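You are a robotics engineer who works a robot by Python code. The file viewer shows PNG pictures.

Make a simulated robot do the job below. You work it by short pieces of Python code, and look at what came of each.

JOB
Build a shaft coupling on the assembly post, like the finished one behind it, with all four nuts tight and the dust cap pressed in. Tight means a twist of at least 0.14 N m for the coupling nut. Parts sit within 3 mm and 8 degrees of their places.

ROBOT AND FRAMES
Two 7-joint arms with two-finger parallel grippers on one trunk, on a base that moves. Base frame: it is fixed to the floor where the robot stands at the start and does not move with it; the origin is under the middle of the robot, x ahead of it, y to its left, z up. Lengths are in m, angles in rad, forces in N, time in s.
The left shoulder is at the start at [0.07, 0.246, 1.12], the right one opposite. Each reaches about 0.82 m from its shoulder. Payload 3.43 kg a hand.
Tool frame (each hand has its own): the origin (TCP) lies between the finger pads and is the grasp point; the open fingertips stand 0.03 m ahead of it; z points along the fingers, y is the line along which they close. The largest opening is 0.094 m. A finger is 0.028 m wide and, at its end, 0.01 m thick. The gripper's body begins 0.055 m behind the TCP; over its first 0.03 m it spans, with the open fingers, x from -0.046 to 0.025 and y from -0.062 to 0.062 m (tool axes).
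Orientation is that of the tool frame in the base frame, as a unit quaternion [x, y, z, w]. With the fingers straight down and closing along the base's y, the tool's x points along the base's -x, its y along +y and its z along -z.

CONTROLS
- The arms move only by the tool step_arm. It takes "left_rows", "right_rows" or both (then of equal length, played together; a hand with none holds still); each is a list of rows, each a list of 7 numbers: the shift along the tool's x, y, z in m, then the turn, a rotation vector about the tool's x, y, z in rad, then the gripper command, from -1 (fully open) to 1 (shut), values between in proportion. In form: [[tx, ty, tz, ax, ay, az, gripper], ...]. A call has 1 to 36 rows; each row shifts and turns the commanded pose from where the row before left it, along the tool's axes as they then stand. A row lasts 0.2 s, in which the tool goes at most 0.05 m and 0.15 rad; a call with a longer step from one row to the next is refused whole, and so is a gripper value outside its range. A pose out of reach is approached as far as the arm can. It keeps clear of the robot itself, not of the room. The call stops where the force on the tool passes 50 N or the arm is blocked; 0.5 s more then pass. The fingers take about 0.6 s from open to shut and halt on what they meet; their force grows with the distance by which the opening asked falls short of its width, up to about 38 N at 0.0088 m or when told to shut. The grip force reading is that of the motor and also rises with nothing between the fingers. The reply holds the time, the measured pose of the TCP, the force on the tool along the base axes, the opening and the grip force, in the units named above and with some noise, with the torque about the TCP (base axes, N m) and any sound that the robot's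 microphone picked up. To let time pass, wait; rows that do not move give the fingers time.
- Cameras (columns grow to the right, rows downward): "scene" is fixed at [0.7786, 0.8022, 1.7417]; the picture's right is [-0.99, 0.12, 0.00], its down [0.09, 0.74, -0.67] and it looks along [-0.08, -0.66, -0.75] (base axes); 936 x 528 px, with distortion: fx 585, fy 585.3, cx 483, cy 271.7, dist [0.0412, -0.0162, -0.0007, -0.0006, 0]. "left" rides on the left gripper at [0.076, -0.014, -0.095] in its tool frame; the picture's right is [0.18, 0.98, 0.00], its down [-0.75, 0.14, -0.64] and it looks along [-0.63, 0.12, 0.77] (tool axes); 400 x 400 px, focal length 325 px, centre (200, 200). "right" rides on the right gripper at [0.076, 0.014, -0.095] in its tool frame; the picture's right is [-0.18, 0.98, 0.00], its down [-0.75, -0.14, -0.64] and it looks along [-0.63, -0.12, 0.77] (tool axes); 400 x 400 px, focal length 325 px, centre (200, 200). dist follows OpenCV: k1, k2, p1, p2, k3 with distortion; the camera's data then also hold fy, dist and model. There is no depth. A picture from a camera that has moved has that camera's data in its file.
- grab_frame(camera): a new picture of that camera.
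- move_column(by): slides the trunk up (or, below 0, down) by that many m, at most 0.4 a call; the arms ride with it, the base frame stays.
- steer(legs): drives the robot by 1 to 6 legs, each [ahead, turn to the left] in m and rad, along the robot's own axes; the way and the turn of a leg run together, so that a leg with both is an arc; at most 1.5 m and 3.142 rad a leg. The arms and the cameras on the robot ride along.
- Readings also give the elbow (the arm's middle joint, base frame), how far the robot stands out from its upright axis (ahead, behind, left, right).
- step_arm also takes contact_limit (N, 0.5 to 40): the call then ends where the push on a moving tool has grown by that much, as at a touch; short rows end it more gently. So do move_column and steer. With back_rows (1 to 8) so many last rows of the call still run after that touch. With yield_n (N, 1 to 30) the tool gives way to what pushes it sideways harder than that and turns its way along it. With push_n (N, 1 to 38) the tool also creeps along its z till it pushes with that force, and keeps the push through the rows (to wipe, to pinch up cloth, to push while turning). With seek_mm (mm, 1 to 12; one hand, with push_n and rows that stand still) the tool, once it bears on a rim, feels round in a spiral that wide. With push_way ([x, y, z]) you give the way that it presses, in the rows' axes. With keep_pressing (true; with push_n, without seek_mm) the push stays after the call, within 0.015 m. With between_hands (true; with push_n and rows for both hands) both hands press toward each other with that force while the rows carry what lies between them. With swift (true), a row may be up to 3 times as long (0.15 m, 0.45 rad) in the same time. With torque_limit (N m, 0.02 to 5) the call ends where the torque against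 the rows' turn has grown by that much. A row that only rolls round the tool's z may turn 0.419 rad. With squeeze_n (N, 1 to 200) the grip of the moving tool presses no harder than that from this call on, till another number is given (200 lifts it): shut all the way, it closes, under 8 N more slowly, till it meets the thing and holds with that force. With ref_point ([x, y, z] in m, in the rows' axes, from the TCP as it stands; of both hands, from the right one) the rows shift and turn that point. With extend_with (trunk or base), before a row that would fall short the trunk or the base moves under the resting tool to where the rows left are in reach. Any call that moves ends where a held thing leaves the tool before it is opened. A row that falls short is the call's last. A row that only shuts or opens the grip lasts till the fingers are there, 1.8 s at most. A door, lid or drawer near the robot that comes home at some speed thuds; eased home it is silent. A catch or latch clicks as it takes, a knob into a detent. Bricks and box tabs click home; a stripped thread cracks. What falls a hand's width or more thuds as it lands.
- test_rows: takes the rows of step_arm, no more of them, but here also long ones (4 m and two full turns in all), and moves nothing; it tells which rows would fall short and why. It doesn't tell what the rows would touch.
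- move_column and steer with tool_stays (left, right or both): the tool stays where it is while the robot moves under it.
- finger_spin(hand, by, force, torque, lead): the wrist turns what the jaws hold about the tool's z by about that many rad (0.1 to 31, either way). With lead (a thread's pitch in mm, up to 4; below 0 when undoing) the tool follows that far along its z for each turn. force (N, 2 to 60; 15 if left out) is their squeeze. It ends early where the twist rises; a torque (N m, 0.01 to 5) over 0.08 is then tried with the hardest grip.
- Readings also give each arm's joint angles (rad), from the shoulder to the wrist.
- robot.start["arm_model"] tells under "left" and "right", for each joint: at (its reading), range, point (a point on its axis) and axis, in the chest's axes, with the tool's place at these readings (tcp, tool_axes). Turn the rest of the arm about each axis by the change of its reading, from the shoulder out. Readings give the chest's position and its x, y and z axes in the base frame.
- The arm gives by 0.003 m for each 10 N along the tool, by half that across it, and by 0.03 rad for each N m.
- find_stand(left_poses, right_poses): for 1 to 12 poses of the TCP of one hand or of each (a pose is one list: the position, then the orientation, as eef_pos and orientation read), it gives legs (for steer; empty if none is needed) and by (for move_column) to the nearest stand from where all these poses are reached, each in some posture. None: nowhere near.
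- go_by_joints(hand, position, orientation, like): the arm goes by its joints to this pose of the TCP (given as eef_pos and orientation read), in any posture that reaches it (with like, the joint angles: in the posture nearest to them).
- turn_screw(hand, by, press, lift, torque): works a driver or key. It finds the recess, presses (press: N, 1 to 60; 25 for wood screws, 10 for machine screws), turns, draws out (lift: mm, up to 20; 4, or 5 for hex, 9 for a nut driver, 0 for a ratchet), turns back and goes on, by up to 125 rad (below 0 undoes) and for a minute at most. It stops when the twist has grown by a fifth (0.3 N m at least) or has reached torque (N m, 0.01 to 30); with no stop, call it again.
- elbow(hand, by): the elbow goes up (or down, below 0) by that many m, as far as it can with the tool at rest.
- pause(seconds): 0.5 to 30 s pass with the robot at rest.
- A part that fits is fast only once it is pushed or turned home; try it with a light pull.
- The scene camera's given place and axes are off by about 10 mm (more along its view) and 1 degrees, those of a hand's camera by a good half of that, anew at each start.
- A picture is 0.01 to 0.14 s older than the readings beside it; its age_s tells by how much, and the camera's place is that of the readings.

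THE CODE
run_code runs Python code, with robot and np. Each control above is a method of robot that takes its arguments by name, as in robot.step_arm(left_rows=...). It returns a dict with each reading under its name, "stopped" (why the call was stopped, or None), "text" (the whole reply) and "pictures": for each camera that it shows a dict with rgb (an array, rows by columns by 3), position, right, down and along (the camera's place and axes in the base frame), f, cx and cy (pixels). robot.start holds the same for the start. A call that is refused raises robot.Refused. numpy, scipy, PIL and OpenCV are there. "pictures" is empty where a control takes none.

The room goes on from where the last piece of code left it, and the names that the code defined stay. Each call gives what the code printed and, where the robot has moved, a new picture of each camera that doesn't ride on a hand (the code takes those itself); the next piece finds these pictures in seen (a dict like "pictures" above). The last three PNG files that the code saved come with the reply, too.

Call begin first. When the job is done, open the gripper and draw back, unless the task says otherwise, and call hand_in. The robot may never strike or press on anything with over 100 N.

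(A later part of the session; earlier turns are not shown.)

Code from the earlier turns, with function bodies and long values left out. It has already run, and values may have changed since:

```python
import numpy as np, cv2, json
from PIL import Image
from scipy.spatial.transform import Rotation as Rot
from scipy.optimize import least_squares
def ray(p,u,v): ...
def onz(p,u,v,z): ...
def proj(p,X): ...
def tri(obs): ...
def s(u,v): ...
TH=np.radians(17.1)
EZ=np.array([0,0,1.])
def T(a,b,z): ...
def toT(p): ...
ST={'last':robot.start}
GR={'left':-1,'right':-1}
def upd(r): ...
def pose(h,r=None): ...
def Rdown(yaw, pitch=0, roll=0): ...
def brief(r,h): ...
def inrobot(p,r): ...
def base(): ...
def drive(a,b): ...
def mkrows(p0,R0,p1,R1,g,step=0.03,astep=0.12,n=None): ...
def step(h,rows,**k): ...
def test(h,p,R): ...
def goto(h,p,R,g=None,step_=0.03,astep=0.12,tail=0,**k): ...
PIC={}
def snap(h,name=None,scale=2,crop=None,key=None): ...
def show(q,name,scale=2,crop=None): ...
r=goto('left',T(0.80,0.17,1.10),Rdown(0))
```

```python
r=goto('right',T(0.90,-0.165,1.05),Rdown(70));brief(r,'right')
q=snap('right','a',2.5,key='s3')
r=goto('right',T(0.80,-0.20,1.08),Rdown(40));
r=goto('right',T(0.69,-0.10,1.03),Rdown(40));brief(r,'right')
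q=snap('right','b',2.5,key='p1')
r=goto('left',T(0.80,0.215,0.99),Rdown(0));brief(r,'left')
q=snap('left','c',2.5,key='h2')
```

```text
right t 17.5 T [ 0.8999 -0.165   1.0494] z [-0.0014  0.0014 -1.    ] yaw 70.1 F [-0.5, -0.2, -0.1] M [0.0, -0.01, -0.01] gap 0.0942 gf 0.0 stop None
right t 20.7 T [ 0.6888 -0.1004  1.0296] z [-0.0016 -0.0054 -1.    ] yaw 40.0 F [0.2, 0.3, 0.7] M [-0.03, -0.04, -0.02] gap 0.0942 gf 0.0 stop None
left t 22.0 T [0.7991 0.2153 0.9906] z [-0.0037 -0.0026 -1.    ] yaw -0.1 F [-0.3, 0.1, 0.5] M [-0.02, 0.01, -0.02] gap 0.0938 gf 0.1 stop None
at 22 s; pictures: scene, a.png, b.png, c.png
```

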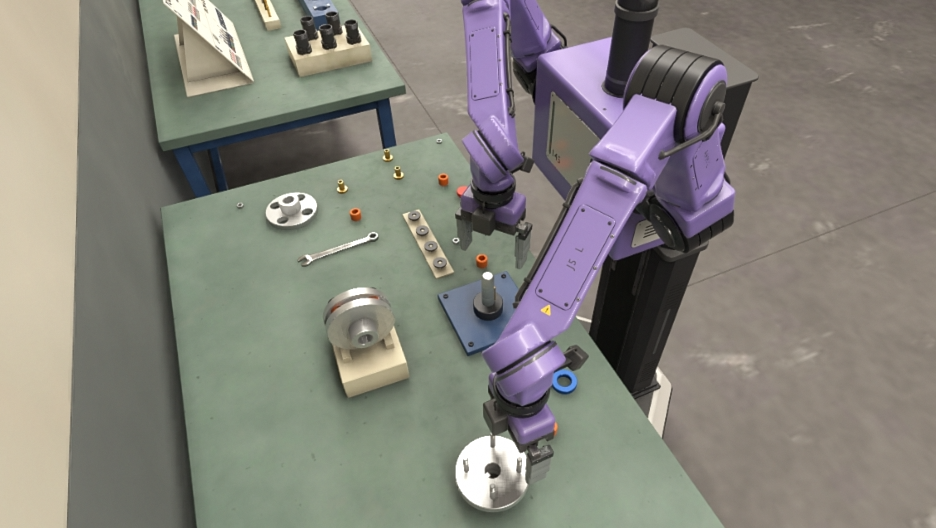

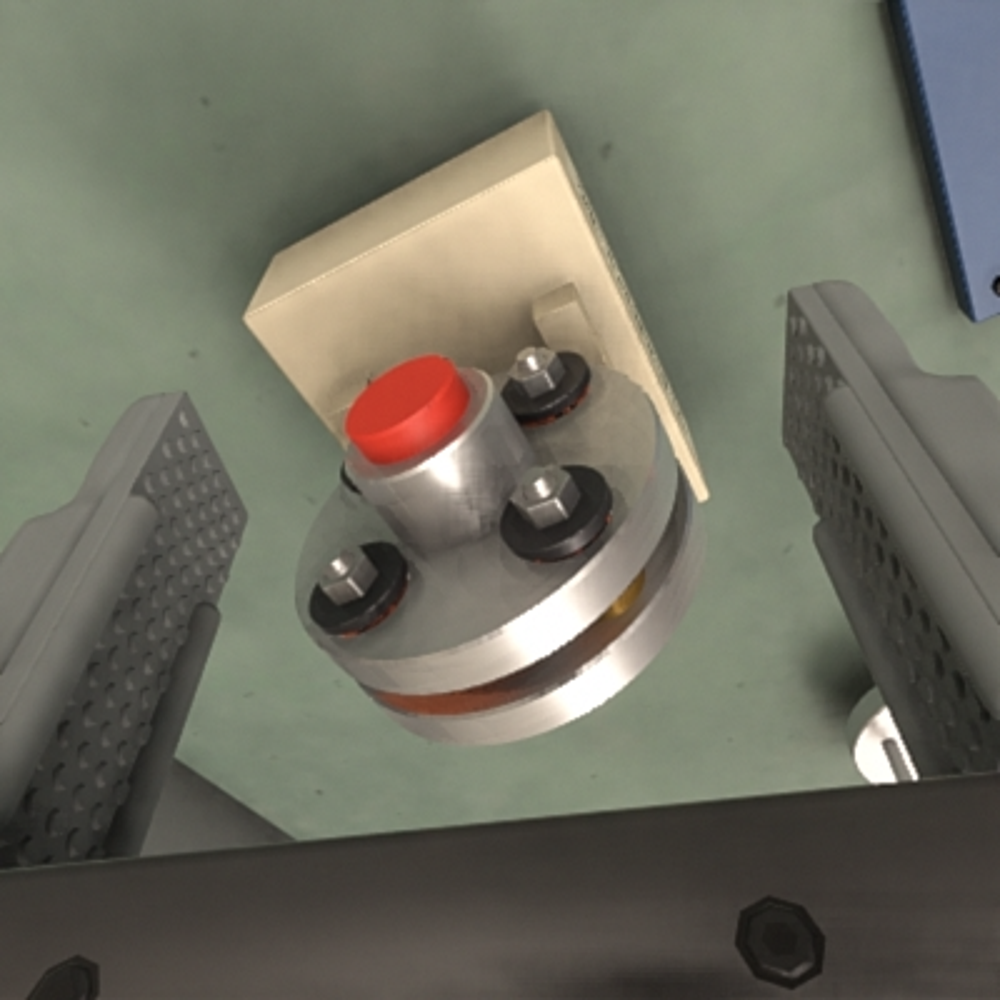

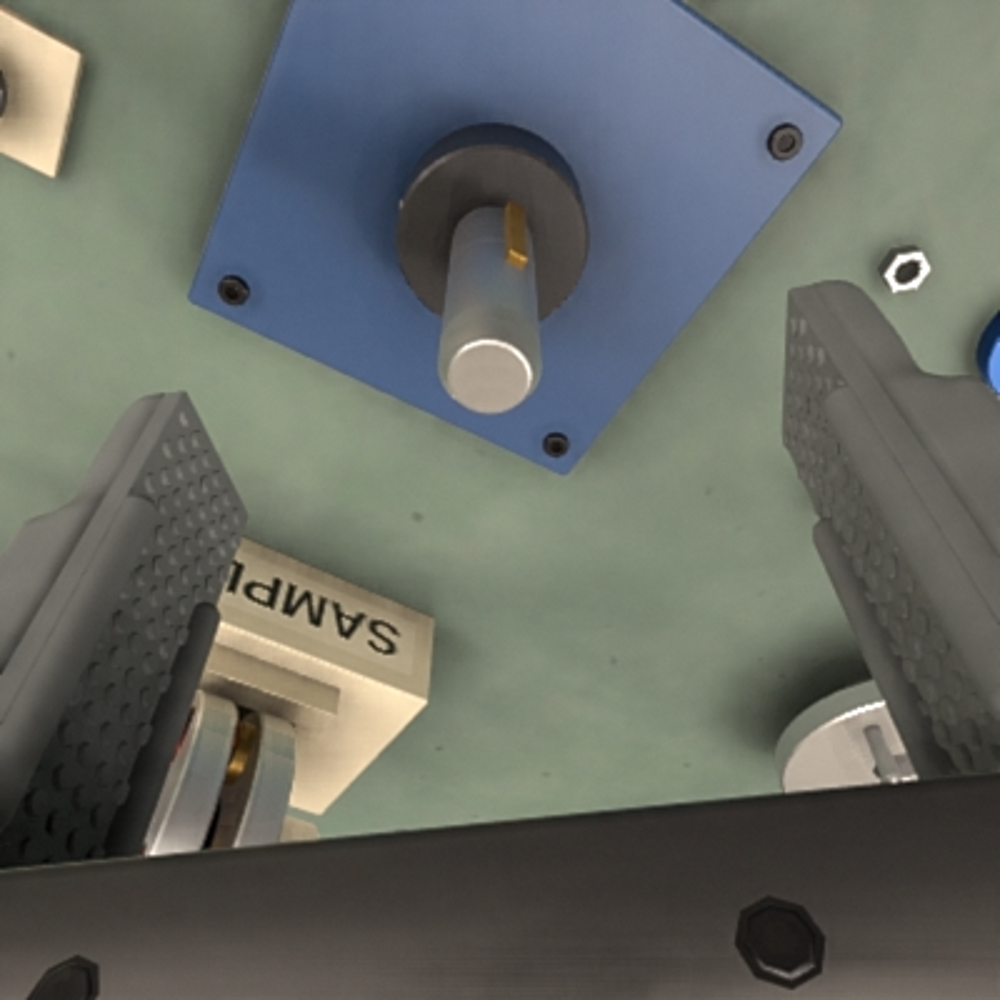

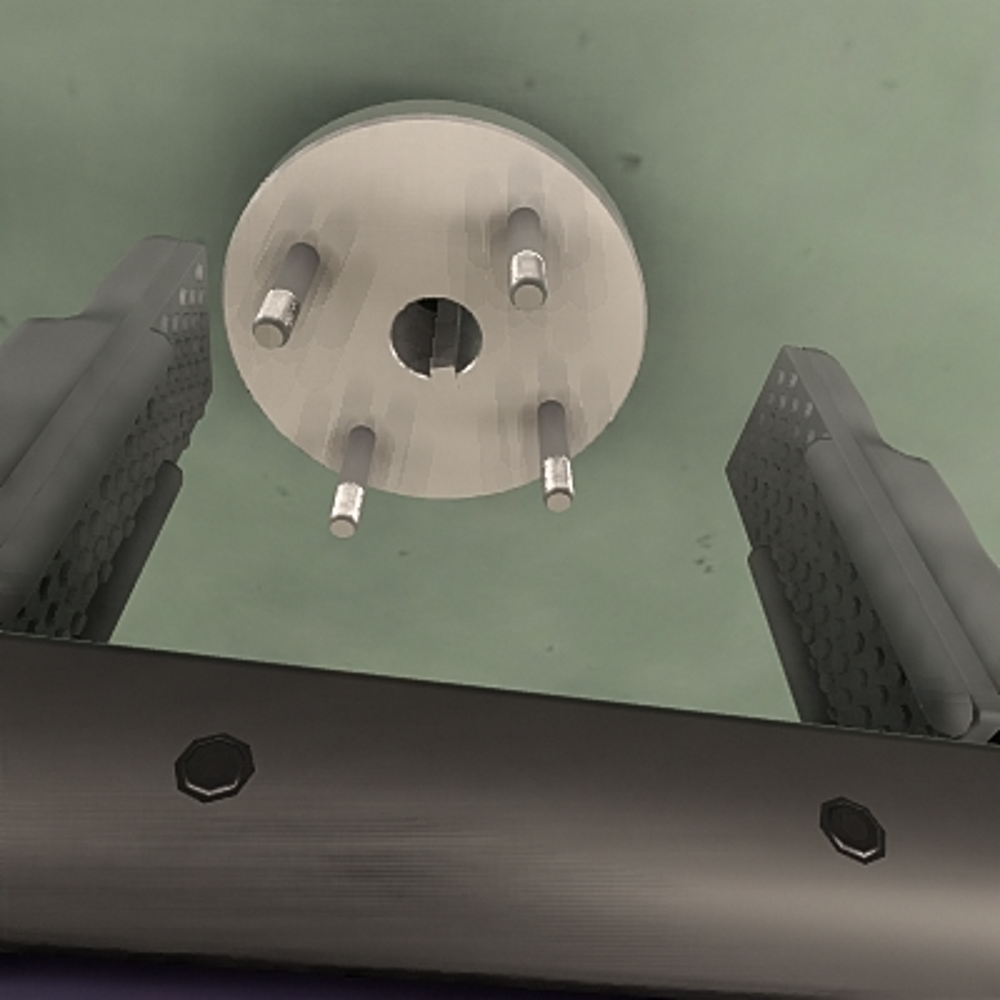

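```python
show(PIC['h2'],'a',12,(140,100,210,170))
cs=[];ds=[]
for i in range(8):
    r=robot.grab_frame(camera='left');q=r['pictures']['left'];cs.append(q['position']);ds.append(q['along'])
print(r.keys())
print(np.array(cs),np.array(ds).std(0))
ps=[]
for i in range(8):
    r=upd(robot.pause(seconds=0.5));ps.append(list(r['left_eef_pos'])+list(r['left_orientation']))
print(np.array(ps),np.array(ps).std(0));print(r['text'])
```

```text
dict_keys(['stopped', 'text', 'taken', 'pictures'])
[[0.6312 0.4041 1.0848]
 [0.6312 0.4041 1.0848]
 [0.6312 0.4041 1.0848]
 [0.6312 0.4041 1.0848]
 [0.6312 0.4041 1.0848]
 [0.6312 0.4041 1.0848]
 [0.6312 0.4041 1.0848]
 [0.6312 0.4041 1.0848]] [0. 0. 0.]
[[ 0.7008  0.4408  0.991  -0.148   0.989   0.     -0.001 ]
 [ 0.7007  0.441   0.9905 -0.148   0.989   0.     -0.001 ]
 [ 0.7007  0.441   0.9905 -0.148   0.989   0.     -0.001 ]
 [ 0.7007  0.441   0.9905 -0.148   0.989   0.     -0.001 ]
 [ 0.7006  0.441   0.9905 -0.148   0.989   0.     -0.001 ]
 [ 0.7006  0.4409  0.9905 -0.148   0.989   0.     -0.001 ]
 [ 0.7006  0.441   0.9905 -0.148   0.989   0.     -0.001 ]
 [ 0.7007  0.441   0.9905 -0.148   0.989   0.     -0.001 ]] [0.0001 0.0001 0.0002 0.     0.     0.     0.    ]
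time_s: 26.0
left_eef_pos: [0.7007, 0.441, 0.9905]
left_orientation: [-0.148, 0.989, 0.0, -0.001]
left_force: [0.2, -0.2, 0.3]
left_mean force: [-0.12, 0.23, 0.17]
left_wrist_torque: [0.0, 0.01, -0.02]
left_finger_gap: 0.0938
left_grip_force: 0.0
left_joint angles: [2.768, 0.094, -0.426, 1.906, 0.361, -1.005, -0.213]
left_elbow: [0.5061, 0.2518, 1.3761]
right_eef_pos: [0.6884, 0.1062, 1.0293]
right_orientation: [-0.478, 0.879, -0.001, -0.002]
right_force: [-0.1, -0.3, -0.4]
right_mean force: [-0.5, -0.4, 0.11]
right_wrist_torque: [0.04, 0.02, 0.0]
right_finger_gap: 0.0942
right_grip_force: 0.0
right_joint angles: [2.667, -0.138, 1.019, 1.765, -0.045, -1.229, 0.822]
right_elbow: [0.6516, -0.1915, 1.3665]
trunk travel left (down, up): [-0.7, 0.14]
robot x, y, heading: [0.3953, -0.0775, 0.291]
stands out: [0.496, 0.272, 0.474, 0.309]
chest position: [0.3953, -0.0787, 1.1191]
chest axes: [[0.9589, 0.2837, -0.0001], [-0.2837, 0.9589, -0.0002], [0.0001, 0.0002, 1.0]]
at 26 s; pictures: scene, a.png
```

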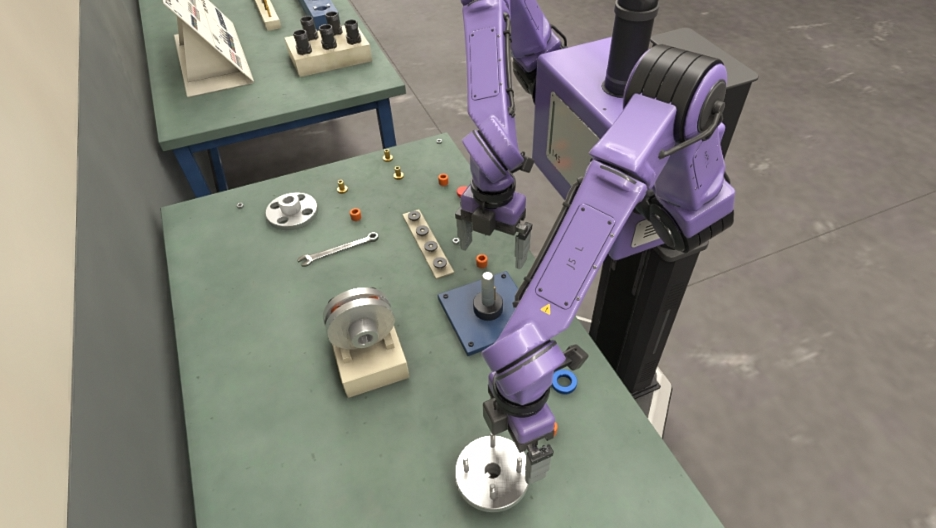

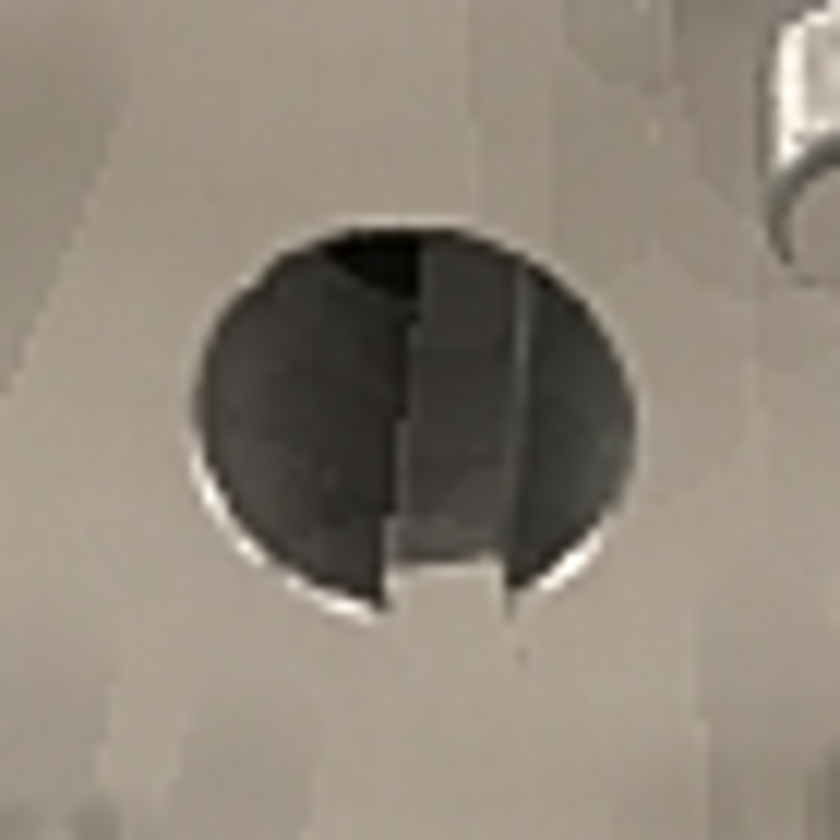

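```python
def settle(n=0.5): return upd(robot.pause(seconds=n))
def shot(h,key,name=None,scale=2.5,crop=None):
    settle(); return snap(h,name,scale,crop,key)
def sheet(keys,name,cols=3,scale=1.25):
    ims=[PIC[k]['rgb'] for k in keys]
    while len(ims)%cols: ims.append(np.zeros_like(ims[0]))
    im=np.vstack([np.hstack(ims[i:i+cols]) for i in range(0,len(ims),cols)])
    Image.fromarray(im).resize((int(im.shape[1]*scale),int(im.shape[0]*scale)),Image.BICUBIC).save(name+'.png')
goto('left',T(0.78,0.24,1.08),Rdown(0))
pc=T(0.70,-0.075,0)
ks=[]
for i,(yaw,back,z,pit) in enumerate([(0,0.02,1.03,0),(40,0.03,1.06,0),(80,0.02,1.03,0),(120,0.02,1.04,0),(160,0.02,1.03,0),(185,0.02,1.03,0)]):
    R=Rdown(yaw,pit);p=pc+R[:,0]*back+EZ*z
    t=test('right',p,R)
    if 'every row' not in t: print(i,t);continue
    r=goto('right',p,R);brief(r,'right');shot('right','cr%d'%i);ks.append('cr%d'%i)
sheet(ks,'a');print(r['text'])
```

```text
right t 29.1 T [ 0.6805 -0.0746  1.0321] z [-0.0053 -0.0049 -1.    ] yaw 0.1 F [-0.5, -0.4, 0.1] M [-0.02, -0.01, -0.02] gap 0.0942 gf 0.0 stop None
right t 31.3 T [ 0.6757 -0.0952  1.0613] z [ 0.0062  0.0011 -1.    ] yaw 40.0 F [0.0, 0.0, 0.4] M [0.03, 0.02, -0.01] gap 0.0942 gf 0.0 stop None
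right t 33.4 T [ 0.6979 -0.0947  1.0301] z [-0.0028 -0.0002 -1.    ] yaw 80.0 F [0.2, 0.3, 0.9] M [0.01, -0.02, -0.01] gap 0.0942 gf 0.0 stop None
right t 35.5 T [ 0.711  -0.0911  1.0383] z [-0.0052 -0.0023 -1.    ] yaw 119.8 F [0.2, 0.1, 0.7] M [0.0, -0.02, 0.0] gap 0.0942 gf 0.2 stop None
right t 37.6 T [ 0.7169 -0.0826  1.03  ] z [ 0.0001  0.006  -1.    ] yaw 160.3 F [-0.9, 0.3, 0.0] M [0.02, 0.0, -0.01] gap 0.0942 gf 0.0 stop None
right t 39.2 T [ 0.7212 -0.0739  1.0307] z [ 0.0066 -0.0028 -1.    ] yaw -175.3 F [-0.2, 0.5, -0.3] M [-0.02, -0.04, -0.04] gap 0.0942 gf 0.1 stop None
time_s: 39.2
left_eef_pos: [0.6743, 0.4558, 1.0797]
left_orientation: [-0.151, 0.989, 0.0, 0.0]
left_force: [-0.5, -0.2, -0.2]
left_wrist_torque: [-0.02, 0.01, 0.01]
left_finger_gap: 0.0938
left_grip_force: 0.0
left_joint angles: [2.927, 0.03, -0.527, 1.847, 0.452, -1.29, -0.188]
left_elbow: [0.4688, 0.2245, 1.3989]
right_eef_pos: [0.7111, 0.1414, 1.0307]
right_orientation: [0.982, 0.189, 0.003, 0.002]
right_force: [-0.2, 0.5, -0.3]
right_wrist_torque: [-0.02, -0.04, -0.04]
right_finger_gap: 0.0942
right_grip_force: 0.1
right_joint angles: [1.859, -0.017, 1.607, 1.574, -0.649, -1.958, -0.995]
right_elbow: [0.7883, -0.1869, 1.2031]
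right joints allow a turn about the tool's z of: [3.491, -2.618]
trunk travel left (down, up): [-0.7, 0.14]
robot x, y, heading: [0.3953, -0.0775, 0.291]
stands out: [0.471, 0.272, 0.497, 0.309]
chest position: [0.394, -0.0804, 1.1197]
chest axes: [[0.9589, 0.2837, -0.0001], [-0.2837, 0.9589, -0.0003], [0.0, 0.0003, 1.0]]
at 40 s; pictures: scene, a.png
```

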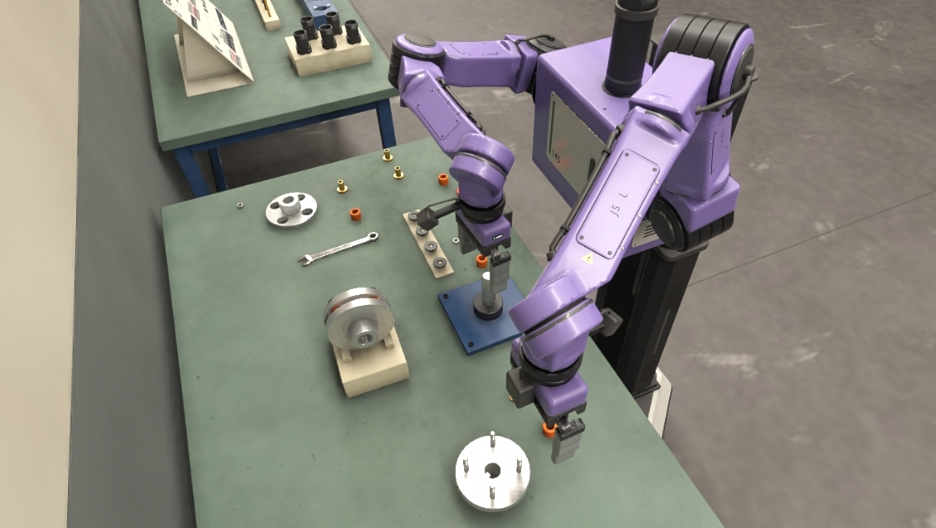

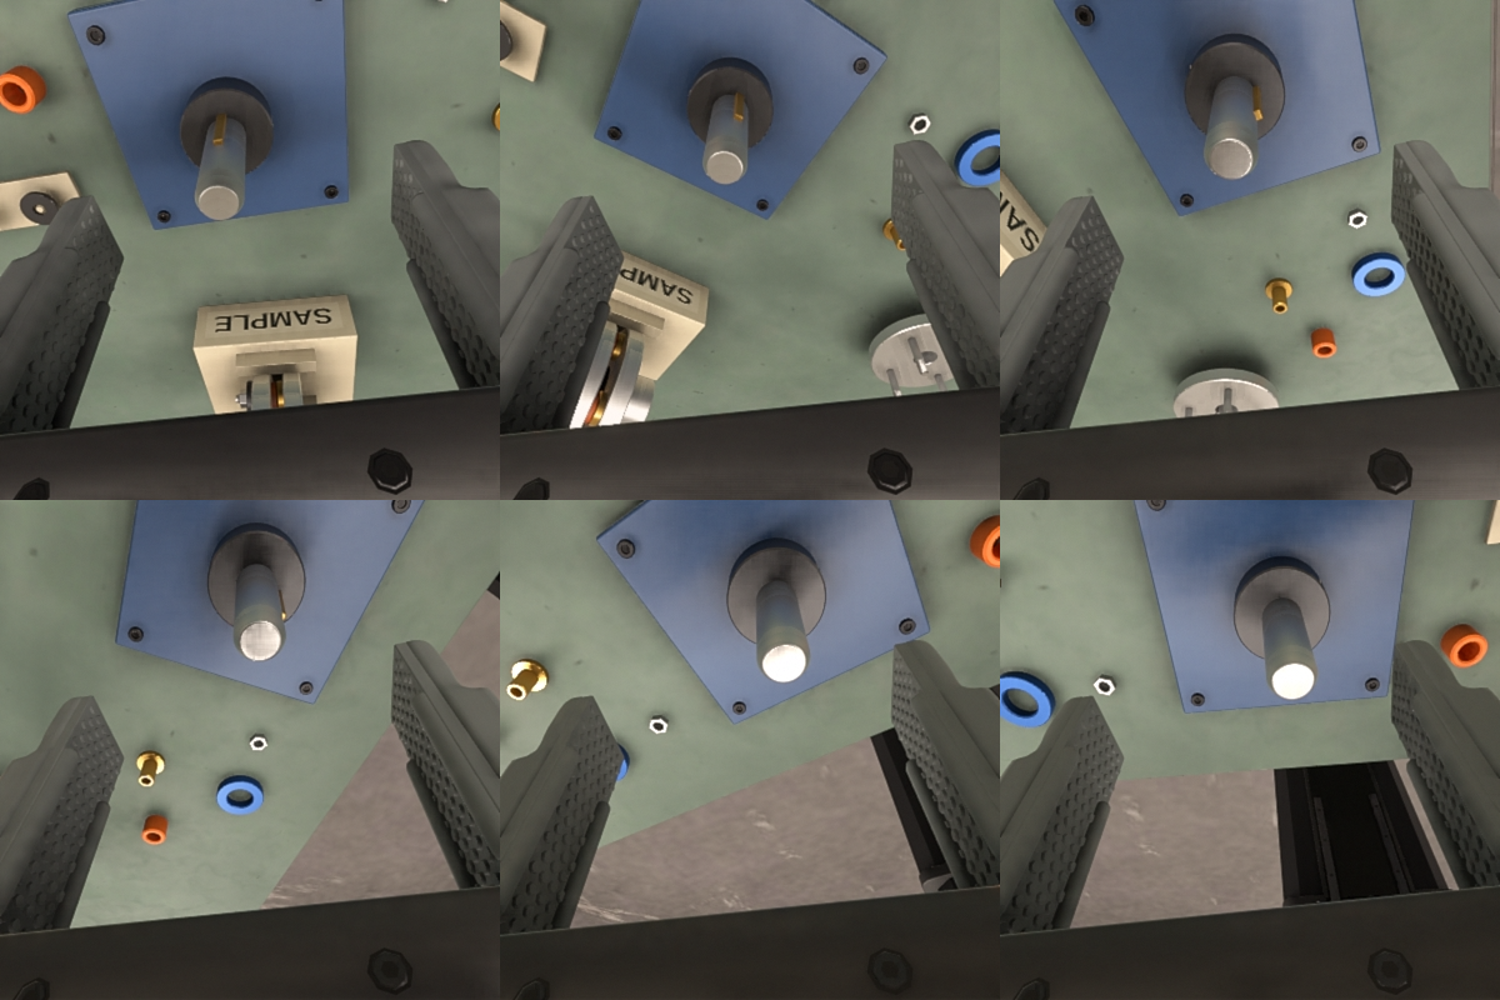

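```python
ks=[]
def tour(h,specs,pre,c=T(0.70,-0.075,0.90)):
    ks=[]
    for i,(yaw,pit,rol,back,dist,side) in enumerate(specs):
        R=Rdown(yaw,pit,rol);p=c-R[:,2]*dist+R[:,0]*back+R[:,1]*side
        t=test(h,p,R)
        if 'every row' not in t or p[2]<1.03: print(i,p,t);continue
        r=goto(h,p,R);
        if r['stopped']: break
        shot(h,pre+'%d'%i);ks.append(pre+'%d'%i);print(i,ST['last'][h+'_elbow'])
    return ks
goto('right',T(0.70,-0.10,1.08),Rdown(100))
ks=tour('right',[(60,0,0,0.06,0.20,0),(50,20,0,0.05,0.16,0),(40,-22,0,0.05,0.17,0),(20,0,20,0.05,0.17,0),(10,0,-20,0.05,0.17,0.0),(-25,0,0,0.05,0.17,0.0)],'ct')
sheet(ks,'a')
r=goto('right',T(0.72,-0.40,1.10),Rdown(0));brief(r,'right')
```

```text
0 [0.6938, -0.2539, 1.3591]
1 [0.67, -0.3095, 1.3755]
2 [0.7103, -0.1258, 1.2751]
3 [0.7647, -0.3259, 1.2962]
4 [0.6201 0.1631 1.0597] right hand would fall short: row 8 (row 8: the arm would meet the robot's body; short by 0.008 m and 0.052 rad; no clear posture reaches the last pose from here; it does with the tool turned by [0.087, 0.244, -0.07] rad about the base axes; with extend_with the robot looks for a place from which the rows are in reach)
5 [0.652, -0.1798, 1.3563]
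right t 57.8 T [ 0.7172 -0.4028  1.0999] z [-0.0006  0.004  -1.    ] yaw -0.2 F [-0.2, -0.4, -0.3] M [0.05, 0.02, 0.01] gap 0.0942 gf 0.1 stop None
at 58 s; pictures: scene, a.png
```

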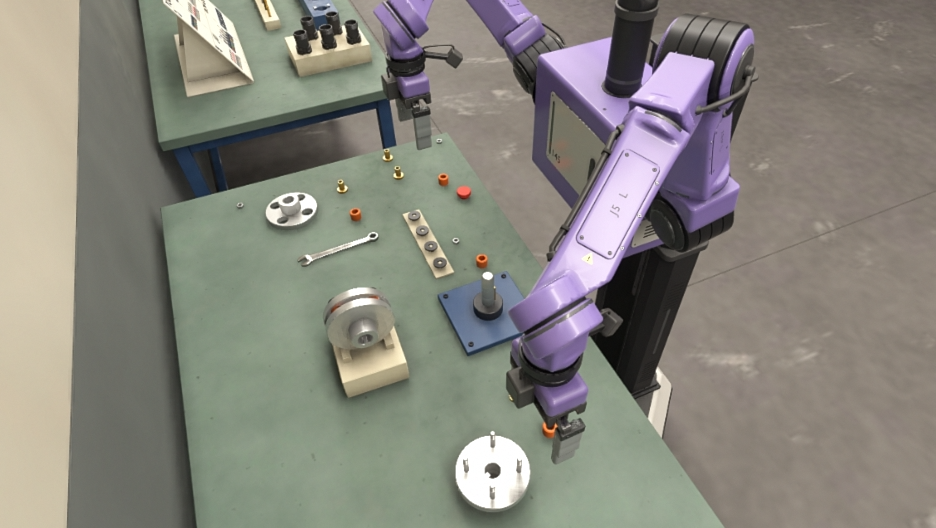

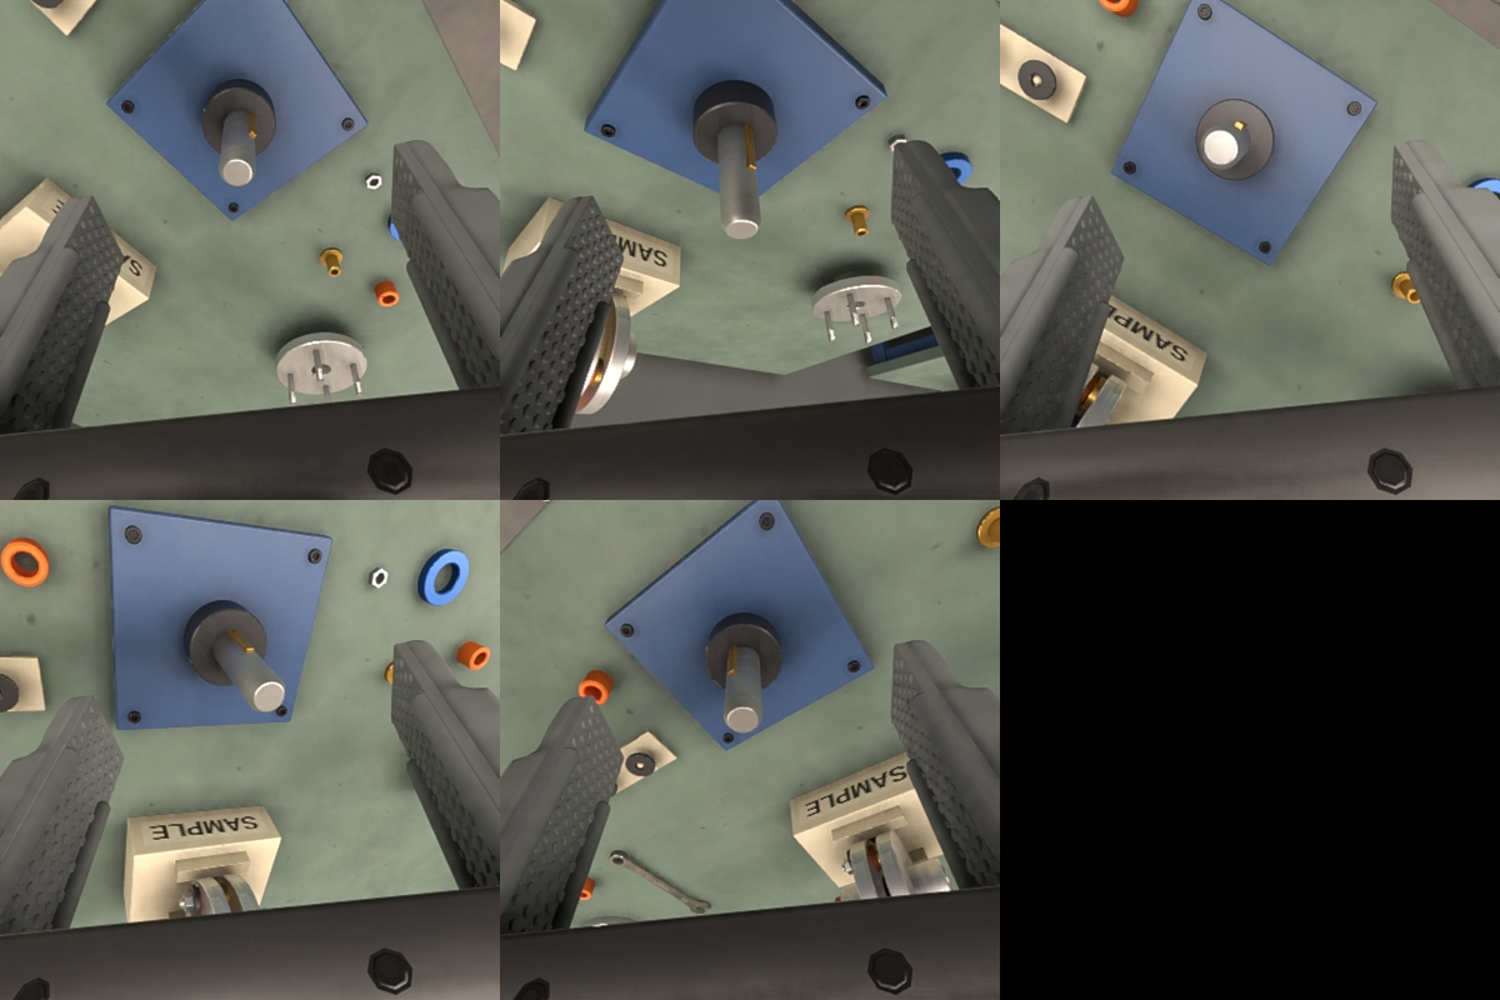

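```python
goto('left',T(0.72,0.0,1.10),Rdown(0))
ks=tour('left',[(0,0,0,0.03,0.15,0),(-20,20,0,0.05,0.16,0),(-30,-22,0,0.05,0.17,0),(-30,0,20,0.05,0.17,0),(-40,0,-20,0.05,0.17,0.0),(-60,0,0,0.06,0.20,0.0),(-90,0,0,0.03,0.14,0.0),(-130,0,0,0.04,0.16,0.0),(-175,0,0,0.03,0.14,0.0)],'cl')
sheet(ks,'a',3,1.0)
print(ST['last']['text'])
```

```text
0 [0.6624 0.1253 1.05  ] left hand would fall short: row 1, 2, 3, 4, 5, 6, 7, 8 (row 1: the arm would meet the robot's body; short by 0.031 m and 0.0 rad; another posture of the arm reaches the last pose; with extend_with the robot looks for a place from which the rows are in reach)
1 [0.5895 0.1393 1.0332] left hand would fall short: row 1, 2, 3, 4, 5, 6, 7, 8 (row 1: the arm would meet the robot's body; short by 0.032 m and 0.07 rad; the last pose is in reach with the trunk moved by -0.15 m; with extend_with the robot looks for a place from which the rows are in reach)
2 [0.708  0.1303 1.0764] left hand would fall short: row 1, 2, 3, 4, 5, 6, 7, 8 (row 1: the arm would meet the robot's body; short by 0.03 m and 0.087 rad; another posture of the arm reaches the last pose; with extend_with the robot looks for a place from which the rows are in reach)
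3 [0.6294 0.0886 1.0597] left hand would fall short: row 1, 2, 3, 4, 5, 6, 7, 8 (row 1: the arm would meet the robot's body; short by 0.036 m and 0.087 rad; another posture of the arm reaches the last pose; with extend_with the robot looks for a place from which the rows are in reach)
4 [0.6677 0.2072 1.0597] left hand would fall short: row 1, 2, 3, 4, 5, 6 (row 1: the arm would meet the robot's body; short by 0.021 m and 0.105 rad; another posture of the arm reaches the last pose; with extend_with the robot looks for a place from which the rows are in reach)
5 [0.6472 0.175  1.1   ] left hand would fall short: row 1, 2, 3, 4, 5, 6, 7, 8 (row 1: the arm would meet the robot's body; short by 0.025 m and 0.14 rad; another posture of the arm reaches the last pose; with extend_with the robot looks for a place from which the rows are in reach)
6 [0.6823 0.1628 1.04  ] left hand would fall short: row 1, 2, 3, 4, 5, 6, 7, 8 (row 1: the arm would meet the robot's body; short by 0.027 m and 0.209 rad; another posture of the arm reaches the last pose; with extend_with the robot looks for a place from which the rows are in reach)
7 [0.7067 0.171  1.06  ] left hand would fall short: row 1, 2, 3, 4, 5, 6, 7, 8 (row 1: the arm would meet the robot's body; short by 0.025 m and 0.279 rad; another posture of the arm reaches the last pose; with extend_with the robot looks for a place from which the rows are in reach)
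8 [0.7189 0.1454 1.04  ] left hand would fall short: row 1, 2, 3, 4, 5, 6, 7, 8 (row 1: the arm would meet the robot's body; short by 0.029 m and 0.384 rad; another posture of the arm reaches the last pose; with extend_with the robot looks for a place from which the rows are in reach)
Traceback (most recent call last):
  File "code13", line 4, in <module>
    sheet(ks,'a',3,1.0)
    ~~~~~^^^^^^^^^^^^^^
  File "code11", line 8, in sheet
    im=np.vstack([np.hstack(ims[i:i+cols]) for i in range(0,len(ims),cols)])
ValueError: need at least one array to concatenate
at 59 s; pictures: scene
```

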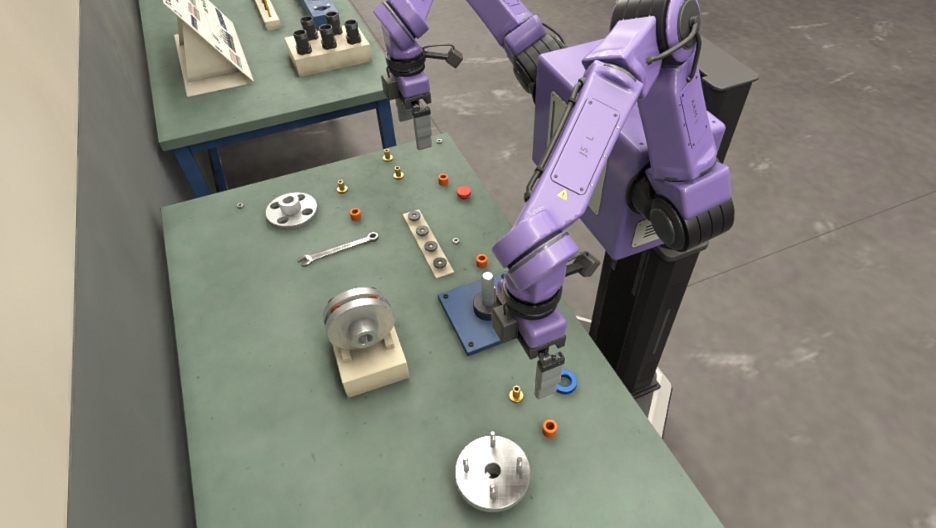

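```python
print(ST['last']['text'])
brief(ST['last'],'left')
for p,y in [(T(0.78,0.1,1.08),0),(T(0.78,0.1,1.08),-40),(T(0.70,-0.075,1.05),-40)]:
    print(test('left',p,Rdown(y)))
```

```text
time_s: 59.2
left_eef_pos: [0.68, 0.3722, 1.0863]
left_orientation: [-0.151, 0.989, 0.0, 0.0]
left_force: [-0.4, 0.4, 0.6]
left_wrist_torque: [-0.02, 0.03, -0.02]
left_finger_gap: 0.0938
left_grip_force: 0.0
left_joint angles: [2.962, -0.337, -0.517, 2.033, 0.803, -1.358, -0.267]
left_elbow: [0.4858, 0.1186, 1.3877]
left hand out of reach, approached as far as the arm can: row 4 (row 4: the arm would meet the robot's body; short by 0.021 m and 0.0 rad)
right_eef_pos: [0.8037, -0.1737, 1.0999]
right_orientation: [-0.147, 0.989, 0.002, 0.0]
right_force: [-1.3, 0.2, 0.0]
right_wrist_torque: [0.01, -0.02, 0.01]
right_finger_gap: 0.0942
right_grip_force: 0.1
right_joint angles: [2.698, 0.984, 0.916, 2.182, -0.316, -1.892, 1.59]
right_elbow: [0.6854, -0.4883, 1.2753]
left joints allow a turn about the tool's z of: [2.618, 0.0]
trunk travel left (down, up): [-0.7, 0.14]
robot x, y, heading: [0.3953, -0.0775, 0.291]
stands out: [0.452, 0.272, 0.414, 0.549]
chest position: [0.3945, -0.0793, 1.1197]
chest axes: [[0.9589, 0.2837, 0.0], [-0.2837, 0.9589, -0.0008], [-0.0002, 0.0007, 1.0]]
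left t 59.2 T [0.7594 0.1558 1.0863] z [ 0.  0. -1.] yaw 0.3 F [-0.4, 0.4, 0.6] M [-0.02, 0.03, -0.02] gap 0.0938 gf 0.0 stop None
left hand would fall short: row 1, 2, 3, 4, 5, 6, 7, 8 (row 1: the arm would meet the robot's body; short by 0.006 m and 0.0 rad; another posture of the arm reaches the last pose; with extend_with the robot looks for a place from which the rows are in reach)
left hand would fall short: row 1, 2, 3, 4 (row 1: the arm would meet the robot's body; short by 0.006 m and 0.07 rad; another posture of the arm reaches the last pose; with extend_with the robot looks for a place from which the rows are in reach)
left hand would fall short: row 1, 2, 3, 4, 5, 6, 7, 8 (row 1: the arm would meet the robot's body; short by 0.03 m and 0.087 rad; another posture of the arm reaches the last pose; with extend_with the robot looks for a place from which the rows are in reach)
at 59 s; pictures: scene
```

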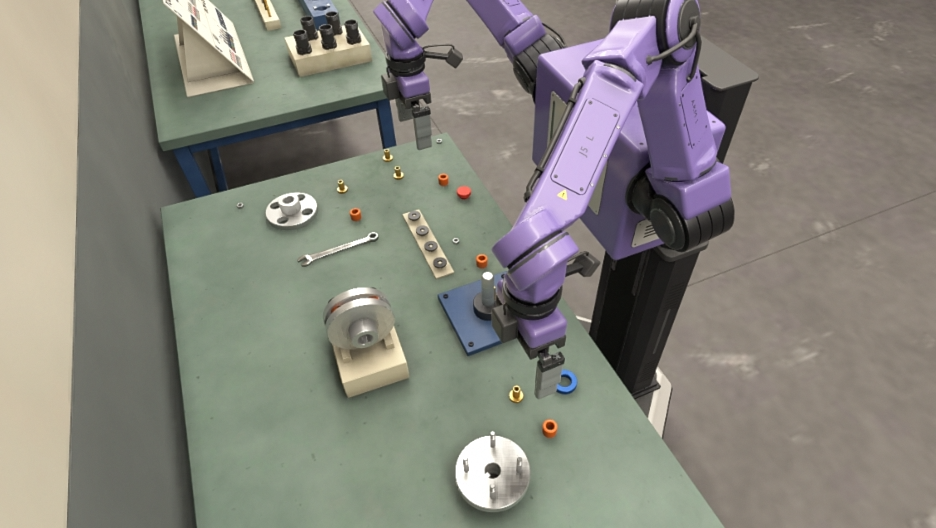

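```python
AM=robot.start['arm_model']
def fk(h,q,full=False):
    m=AM[h];R=np.eye(3);t=np.zeros(3);pts=[]
    for i in range(7):
        ax=np.array(m['axis'][i]);ax=ax/np.linalg.norm(ax);pt=np.array(m['point'][i])
        pts.append(R@pt+t)
        Ri=Rot.from_rotvec(ax*(q[i]-m['at'][i])).as_matrix()
        t=t+R@(pt-Ri@pt);R=R@Ri
    A=np.array(ST['last']['chest axes']).T;c=np.array(ST['last']['chest position'])
    p=A@(R@np.array(m['tcp'])+t)+c;Rt=A@R@np.array(m['tool_axes']).T
    if full: return p,Rt,[A@x+c for x in pts]
    return p,Rt
def ik(h,p,R,q0,w=0.01):
    rg=np.array(AM[h]['range']);q0=np.clip(q0,rg[:,0]+1e-3,rg[:,1]-1e-3)
    def f(q):
        a,B=fk(h,q);return np.r_[(a-p)*10,Rot.from_matrix(B.T@R).as_rotvec()*2,w*(q-q0)]
    s=least_squares(f,q0,bounds=(rg[:,0],rg[:,1]));return s.x,np.linalg.norm(s.fun[:6])
for h in ['left','right']: print(fk(h,ST['last'][h+'_joint angles'])[0],ST['last'][h+'_eef_pos'])
for q0 in ([2.5,0.6,-0.9,2.1,0.3,-1.7,-0.5],[2.2,0.5,-1.2,2.1,0.3,-1.7,-0.5],[2.5,0.6,0.3,2.1,0.3,-1.7,0.5],[2.6,0.6,-0.5,2.1,-0.3,-1.7,0.5]):
  for p,y in [(T(0.76,0.155,1.09),0),(T(0.70,-0.075,1.05),-40)]:
    q,e=ik('left',p,Rdown(y),np.array(q0));print(q,e,toT(fk('left',q,True)[2][3]))
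```

```text
[0.6792 0.3705 1.0864] [0.68, 0.3722, 1.0863]
[ 0.8039 -0.1736  1.0984] [0.8037, -0.1737, 1.0999]
[ 2.9671 -0.3253 -0.5114  2.02    0.7891 -1.3651 -0.2564] 0.0001004667448455161 [ 0.4993 -0.0257  1.3899]
[ 2.9671  0.4061  0.6271  2.2479 -0.1611 -1.2338  0.5328] 0.0001891425881228354 [0.4983 0.1514 1.3841]
[ 2.9671 -0.3253 -0.5115  2.0201  0.7891 -1.3651 -0.2564] 8.21745049970649e-05 [ 0.4993 -0.0257  1.3899]
[ 2.9671  0.406   0.6271  2.2479 -0.1611 -1.2338  0.5328] 0.00020630303781513982 [0.4983 0.1514 1.3841]
[ 2.9671  1.2302  0.5117  2.0201 -0.4058 -2.1034  1.3262] 0.0001757665541998528 [0.4738 0.3212 1.2237]
[ 2.9456  0.4326  0.6469  2.248  -0.1884 -1.2516  0.5681] 6.715375141477955e-05 [0.5032 0.1581 1.3801]
[ 2.9671 -0.3252 -0.5114  2.02    0.7889 -1.3652 -0.2562] 0.00026215205219591245 [ 0.4993 -0.0257  1.3899]
[ 2.9577  0.4179  0.6357  2.248  -0.1734 -1.2415  0.5485] 4.986732098390087e-05 [0.5005 0.1544 1.3824]
at 59 s; pictures: none, as the robot has not moved
```

```python
for dz in [0,0.06,0.12]:
  for da in [0,0.05]:
    out=[]
    for h,p,y,q0 in [('left',T(0.70,-0.075,1.03),-40,[2.5,0.6,0.6,2.1,-0.3,-1.3,0.5]),('left',T(0.635,0.046,0.89),0,[2.5,0.6,0.6,2.1,-0.3,-1.3,0.5]),('left',T(0.82,0.21,0.92),0,[2.5,0.6,0.3,2.1,-0.3,-1.3,0.5]),('right',T(0.6,-0.415,0.89),0,[2.5,0.6,0.6,2.1,-0.3,-1.3,0.5]),('right',T(0.968,-0.513,0.92),0,[2.5,0.3,0.3,1.1,-0.3,-1.3,0.5])]:
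        q,e=ik(h,p+T(da,0,-dz),Rdown(y),np.array(q0));print(dz,da,h,q.round(2),round(e,3))
```

```text
0 0 left [ 2.82  0.52  0.72  2.27 -0.35 -1.26  0.7 ] 0.0
0 0 left [ 2.82  0.09  0.04  2.51 -0.13 -0.49  0.39] 0.292
0 0 left [ 2.7   0.73 -0.04  1.85 -0.56 -1.06  0.5 ] 0.0
0 0 right [ 2.69  0.52  0.25  2.51 -0.76 -0.83  1.18] 0.494
0 0 right [ 2.16  0.38  0.32  1.18 -0.19 -1.26  0.49] 0.0
0 0.05 left [ 2.71  0.47  0.7   2.11 -0.36 -1.3   0.63] 0.0
0 0.05 left [ 2.81  0.27  0.07  2.48 -0.58 -0.5   0.77] 0.0
0 0.05 left [ 2.51  0.71  0.11  1.64 -0.49 -1.14  0.48] 0.0
0 0.05 right [ 2.77  0.37  0.18  2.51 -0.74 -0.62  1.03] 0.14
0 0.05 right [ 1.93  0.29  0.4   0.76 -0.08 -1.47  0.47] 0.0
0.06 0 left [ 2.7   0.46  0.66  2.32 -0.55 -1.06  0.71] 0.0
0.06 0 left [ 2.57  0.02  0.03  2.51 -0.22 -0.13  0.31] 0.161
0.06 0 left [ 2.53  0.74 -0.01  1.83 -0.66 -0.9   0.48] 0.0
0.06 0 right [ 2.51  0.11  0.15  2.51 -0.89 -0.26  1.08] 0.351
0.06 0 right [ 2.03  0.37  0.32  1.15 -0.24 -1.14  0.45] 0.0
0.06 0.05 left [ 2.6   0.43  0.65  2.15 -0.53 -1.11  0.64] 0.0
0.06 0.05 left [ 2.49  0.7   0.2   2.43 -1.32 -0.78  1.44] 0.0
0.06 0.05 left [ 2.36  0.71  0.13  1.61 -0.56 -0.99  0.45] 0.0
0.06 0.05 right [ 2.41  0.8   0.31  2.51 -1.43 -0.93  1.63] 0.014
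0.06 0.05 right [ 1.81  0.28  0.41  0.71 -0.11 -1.37  0.42] 0.0
0.12 0 left [ 2.57  0.36  0.6   2.33 -0.75 -0.85  0.75] 0.0
0.12 0 left [ 2.08  1.09  0.38  2.48 -1.75 -1.11  1.72] 0.0
0.12 0 left [ 2.33  0.73  0.03  1.77 -0.73 -0.75  0.46] 0.0
0.12 0 right [ 1.99  0.98  0.43  2.51 -1.79 -1.11  1.85] 0.094
0.12 0 right [ 1.88  0.35  0.33  1.07 -0.27 -1.05  0.41] 0.0
0.12 0.05 left [ 2.48  0.36  0.6   2.16 -0.7  -0.93  0.66] 0.0
0.12 0.05 left [ 2.32 -0.02  0.01  2.33 -0.38  0.01  0.41] 0.0
0.12 0.05 left [ 2.18  0.69  0.16  1.55 -0.6  -0.85  0.4 ] 0.0
0.12 0.05 right [ 2.33 -0.11  0.07  2.41 -0.3   0.11  0.36] 0.0
0.12 0.05 right [ 1.64  0.24  0.43  0.57 -0.12 -1.32  0.37] 0.0
at 59 s; pictures: none, as the robot has not moved
```

```python
r=upd(robot.move_column(by=0.04));print(r['stopped'])
r=upd(robot.steer(legs=[[-0.11,0]]));print(r['stopped'],base())
brief(r,'left');brief(r,'right')
def jgo(h,p,R,q0):
    q,e=ik(h,p,R,np.array(q0));print('ik',q.round(2),round(e,4))
    r=upd(robot.go_by_joints(hand=h,position=[float(x) for x in p],orientation=[float(x) for x in Rot.from_matrix(R).as_quat()],like=[float(x) for x in q]))
    brief(r,h);print(r[h+'_joint angles']);return r
r=jgo('left',T(0.68,0.04,1.12),Rdown(-15),[2.6,0.6,0.6,2.1,-0.3,-1.3,0.5])
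print(r['text'])
```

```text
None
None (np.float64(0.24090967908384833), np.float64(-0.1943278068720923), np.float64(-0.7134070592584588))
left t 62.2 T [0.651  0.1546 1.1267] z [-0.002  -0.0003 -1.    ] yaw 0.3 F [-0.1, -0.8, -0.4] M [0.01, 0.04, -0.01] gap 0.0938 gf 0.0 stop None
right t 62.2 T [ 0.6103 -0.4013  1.1389] z [-0.0026  0.0037 -1.    ] yaw -0.1 F [0.1, 0.2, 0.4] M [-0.01, 0.02, 0.01] gap 0.0942 gf 0.1 stop None
ik [ 2.93  0.59  0.39  1.99 -0.23 -1.48  0.75] 0.0
left t 64.6 T [0.6804 0.041  1.1198] z [-0.004  -0.0021 -1.    ] yaw -15.0 F [-0.4, -0.1, 0.3] M [0.02, 0.03, 0.0] gap 0.0938 gf 0.1 stop None
[2.847, 0.705, 0.511, 1.974, -0.307, -1.585, 0.88]
time_s: 64.6
left_eef_pos: [0.6383, 0.2393, 1.1198]
left_orientation: [-0.018, 1.0, -0.001, -0.002]
left_force: [-0.4, -0.1, 0.3]
left_wrist_torque: [0.02, 0.03, 0.0]
left_finger_gap: 0.0938
left_grip_force: 0.1
left_joint angles: [2.847, 0.705, 0.511, 1.974, -0.307, -1.585, 0.88]
left_elbow: [0.3218, 0.3396, 1.371]
right_eef_pos: [0.7005, -0.2061, 1.1389]
right_orientation: [-0.148, 0.989, 0.003, 0.0]
right_force: [-0.2, 0.3, -0.7]
right_wrist_torque: [0.02, 0.0, -0.04]
right_finger_gap: 0.0942
right_grip_force: 0.0
right_joint angles: [2.693, 0.988, 0.929, 2.176, -0.309, -1.904, 1.597]
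right_elbow: [0.5849, -0.5195, 1.3135]
trunk travel left (down, up): [-0.738, 0.102]
robot x, y, heading: [0.2874, -0.1149, 0.288]
stands out: [0.493, 0.272, 0.502, 0.55]
chest position: [0.2896, -0.1112, 1.1575]
chest axes: [[0.9591, 0.2832, -0.0002], [-0.2832, 0.9591, 0.0002], [0.0002, -0.0001, 1.0]]
at 65 s; pictures: scene
```

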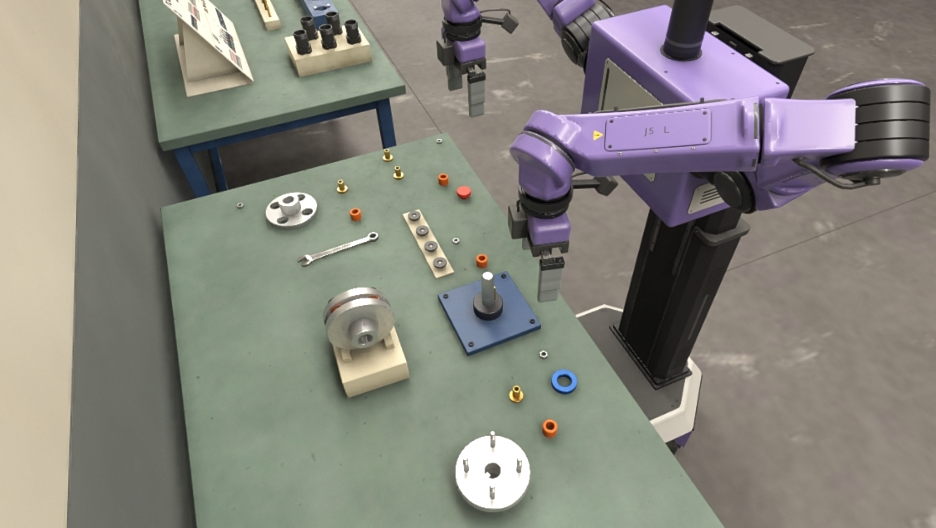

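```python
def step(h,rows,**k):
    r=upd(robot.step_arm(**{h+'_rows':rows},**k));GR[h]=rows[-1][6]
    for l in r['text'].split('\n'):
        if 'out of reach' in l or 'sound' in l.lower() or 'heard' in l.lower(): print('!!',l)
    return r
ks=tour('left',[(0,0,0,0.03,0.15,0),(-20,20,0,0.05,0.16,0),(-30,-22,0,0.05,0.17,0),(-30,0,20,0.05,0.17,0),(-40,0,-20,0.05,0.17,0.0),(-60,0,0,0.06,0.20,0.0),(-90,0,0,0.03,0.14,0.0),(-130,0,0,0.04,0.16,0.0),(-175,0,0,0.03,0.14,0.0)],'cl')
sheet(ks,'a',3,1.0)
print(ST['last']['text'])
```

```text
0 [0.4047, 0.2834, 1.3831]
1 [0.5895 0.1393 1.0332] left hand would fall short: row 8 (row 8: joint 4 at its end (1 is at the shoulder); short by 0.006 m and 0.035 rad; the last pose is in reach with the trunk moved by -0.05 m; with extend_with the robot looks for a place from which the rows are in reach)
2 [0.4872, 0.2523, 1.3454]
3 [0.4122, 0.2363, 1.4072]
4 [0.38, 0.3846, 1.292]
5 [0.3721, 0.3607, 1.3367]
6 [0.4247, 0.3632, 1.2935]
7 [0.4331, 0.3659, 1.2738]
8 [0.4657, 0.3611, 1.2371]
time_s: 81.7
left_eef_pos: [0.7189, 0.1455, 1.0391]
left_orientation: [0.981, 0.193, 0.001, 0.0]
left_force: [-0.7, 0.1, 0.2]
left_mean force: [0.32, 0.49, -0.18]
left_wrist_torque: [0.02, 0.02, 0.02]
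left_finger_gap: 0.0938
left_grip_force: 0.1
left_joint angles: [1.941, 0.675, 1.333, 1.791, -0.717, -1.822, -1.395]
left_elbow: [0.4657, 0.3611, 1.2371]
right_eef_pos: [0.6983, -0.2053, 1.1391]
right_orientation: [-0.148, 0.989, 0.002, 0.0]
right_force: [0.1, -0.1, -0.2]
right_mean force: [0.27, -0.28, -0.01]
right_wrist_torque: [0.02, 0.0, 0.02]
right_finger_gap: 0.0942
right_grip_force: 0.1
right_joint angles: [2.691, 0.988, 0.927, 2.18, -0.314, -1.901, 1.597]
right_elbow: [0.5793, -0.5199, 1.3147]
trunk travel left (down, up): [-0.738, 0.102]
robot x, y, heading: [0.2874, -0.1149, 0.288]
stands out: [0.588, 0.272, 0.475, 0.55]
chest position: [0.2892, -0.1106, 1.1594]
chest axes: [[0.9591, 0.2832, -0.0001], [-0.2832, 0.9591, 0.0], [0.0001, 0.0, 1.0]]
at 82 s; pictures: scene, a.png
```

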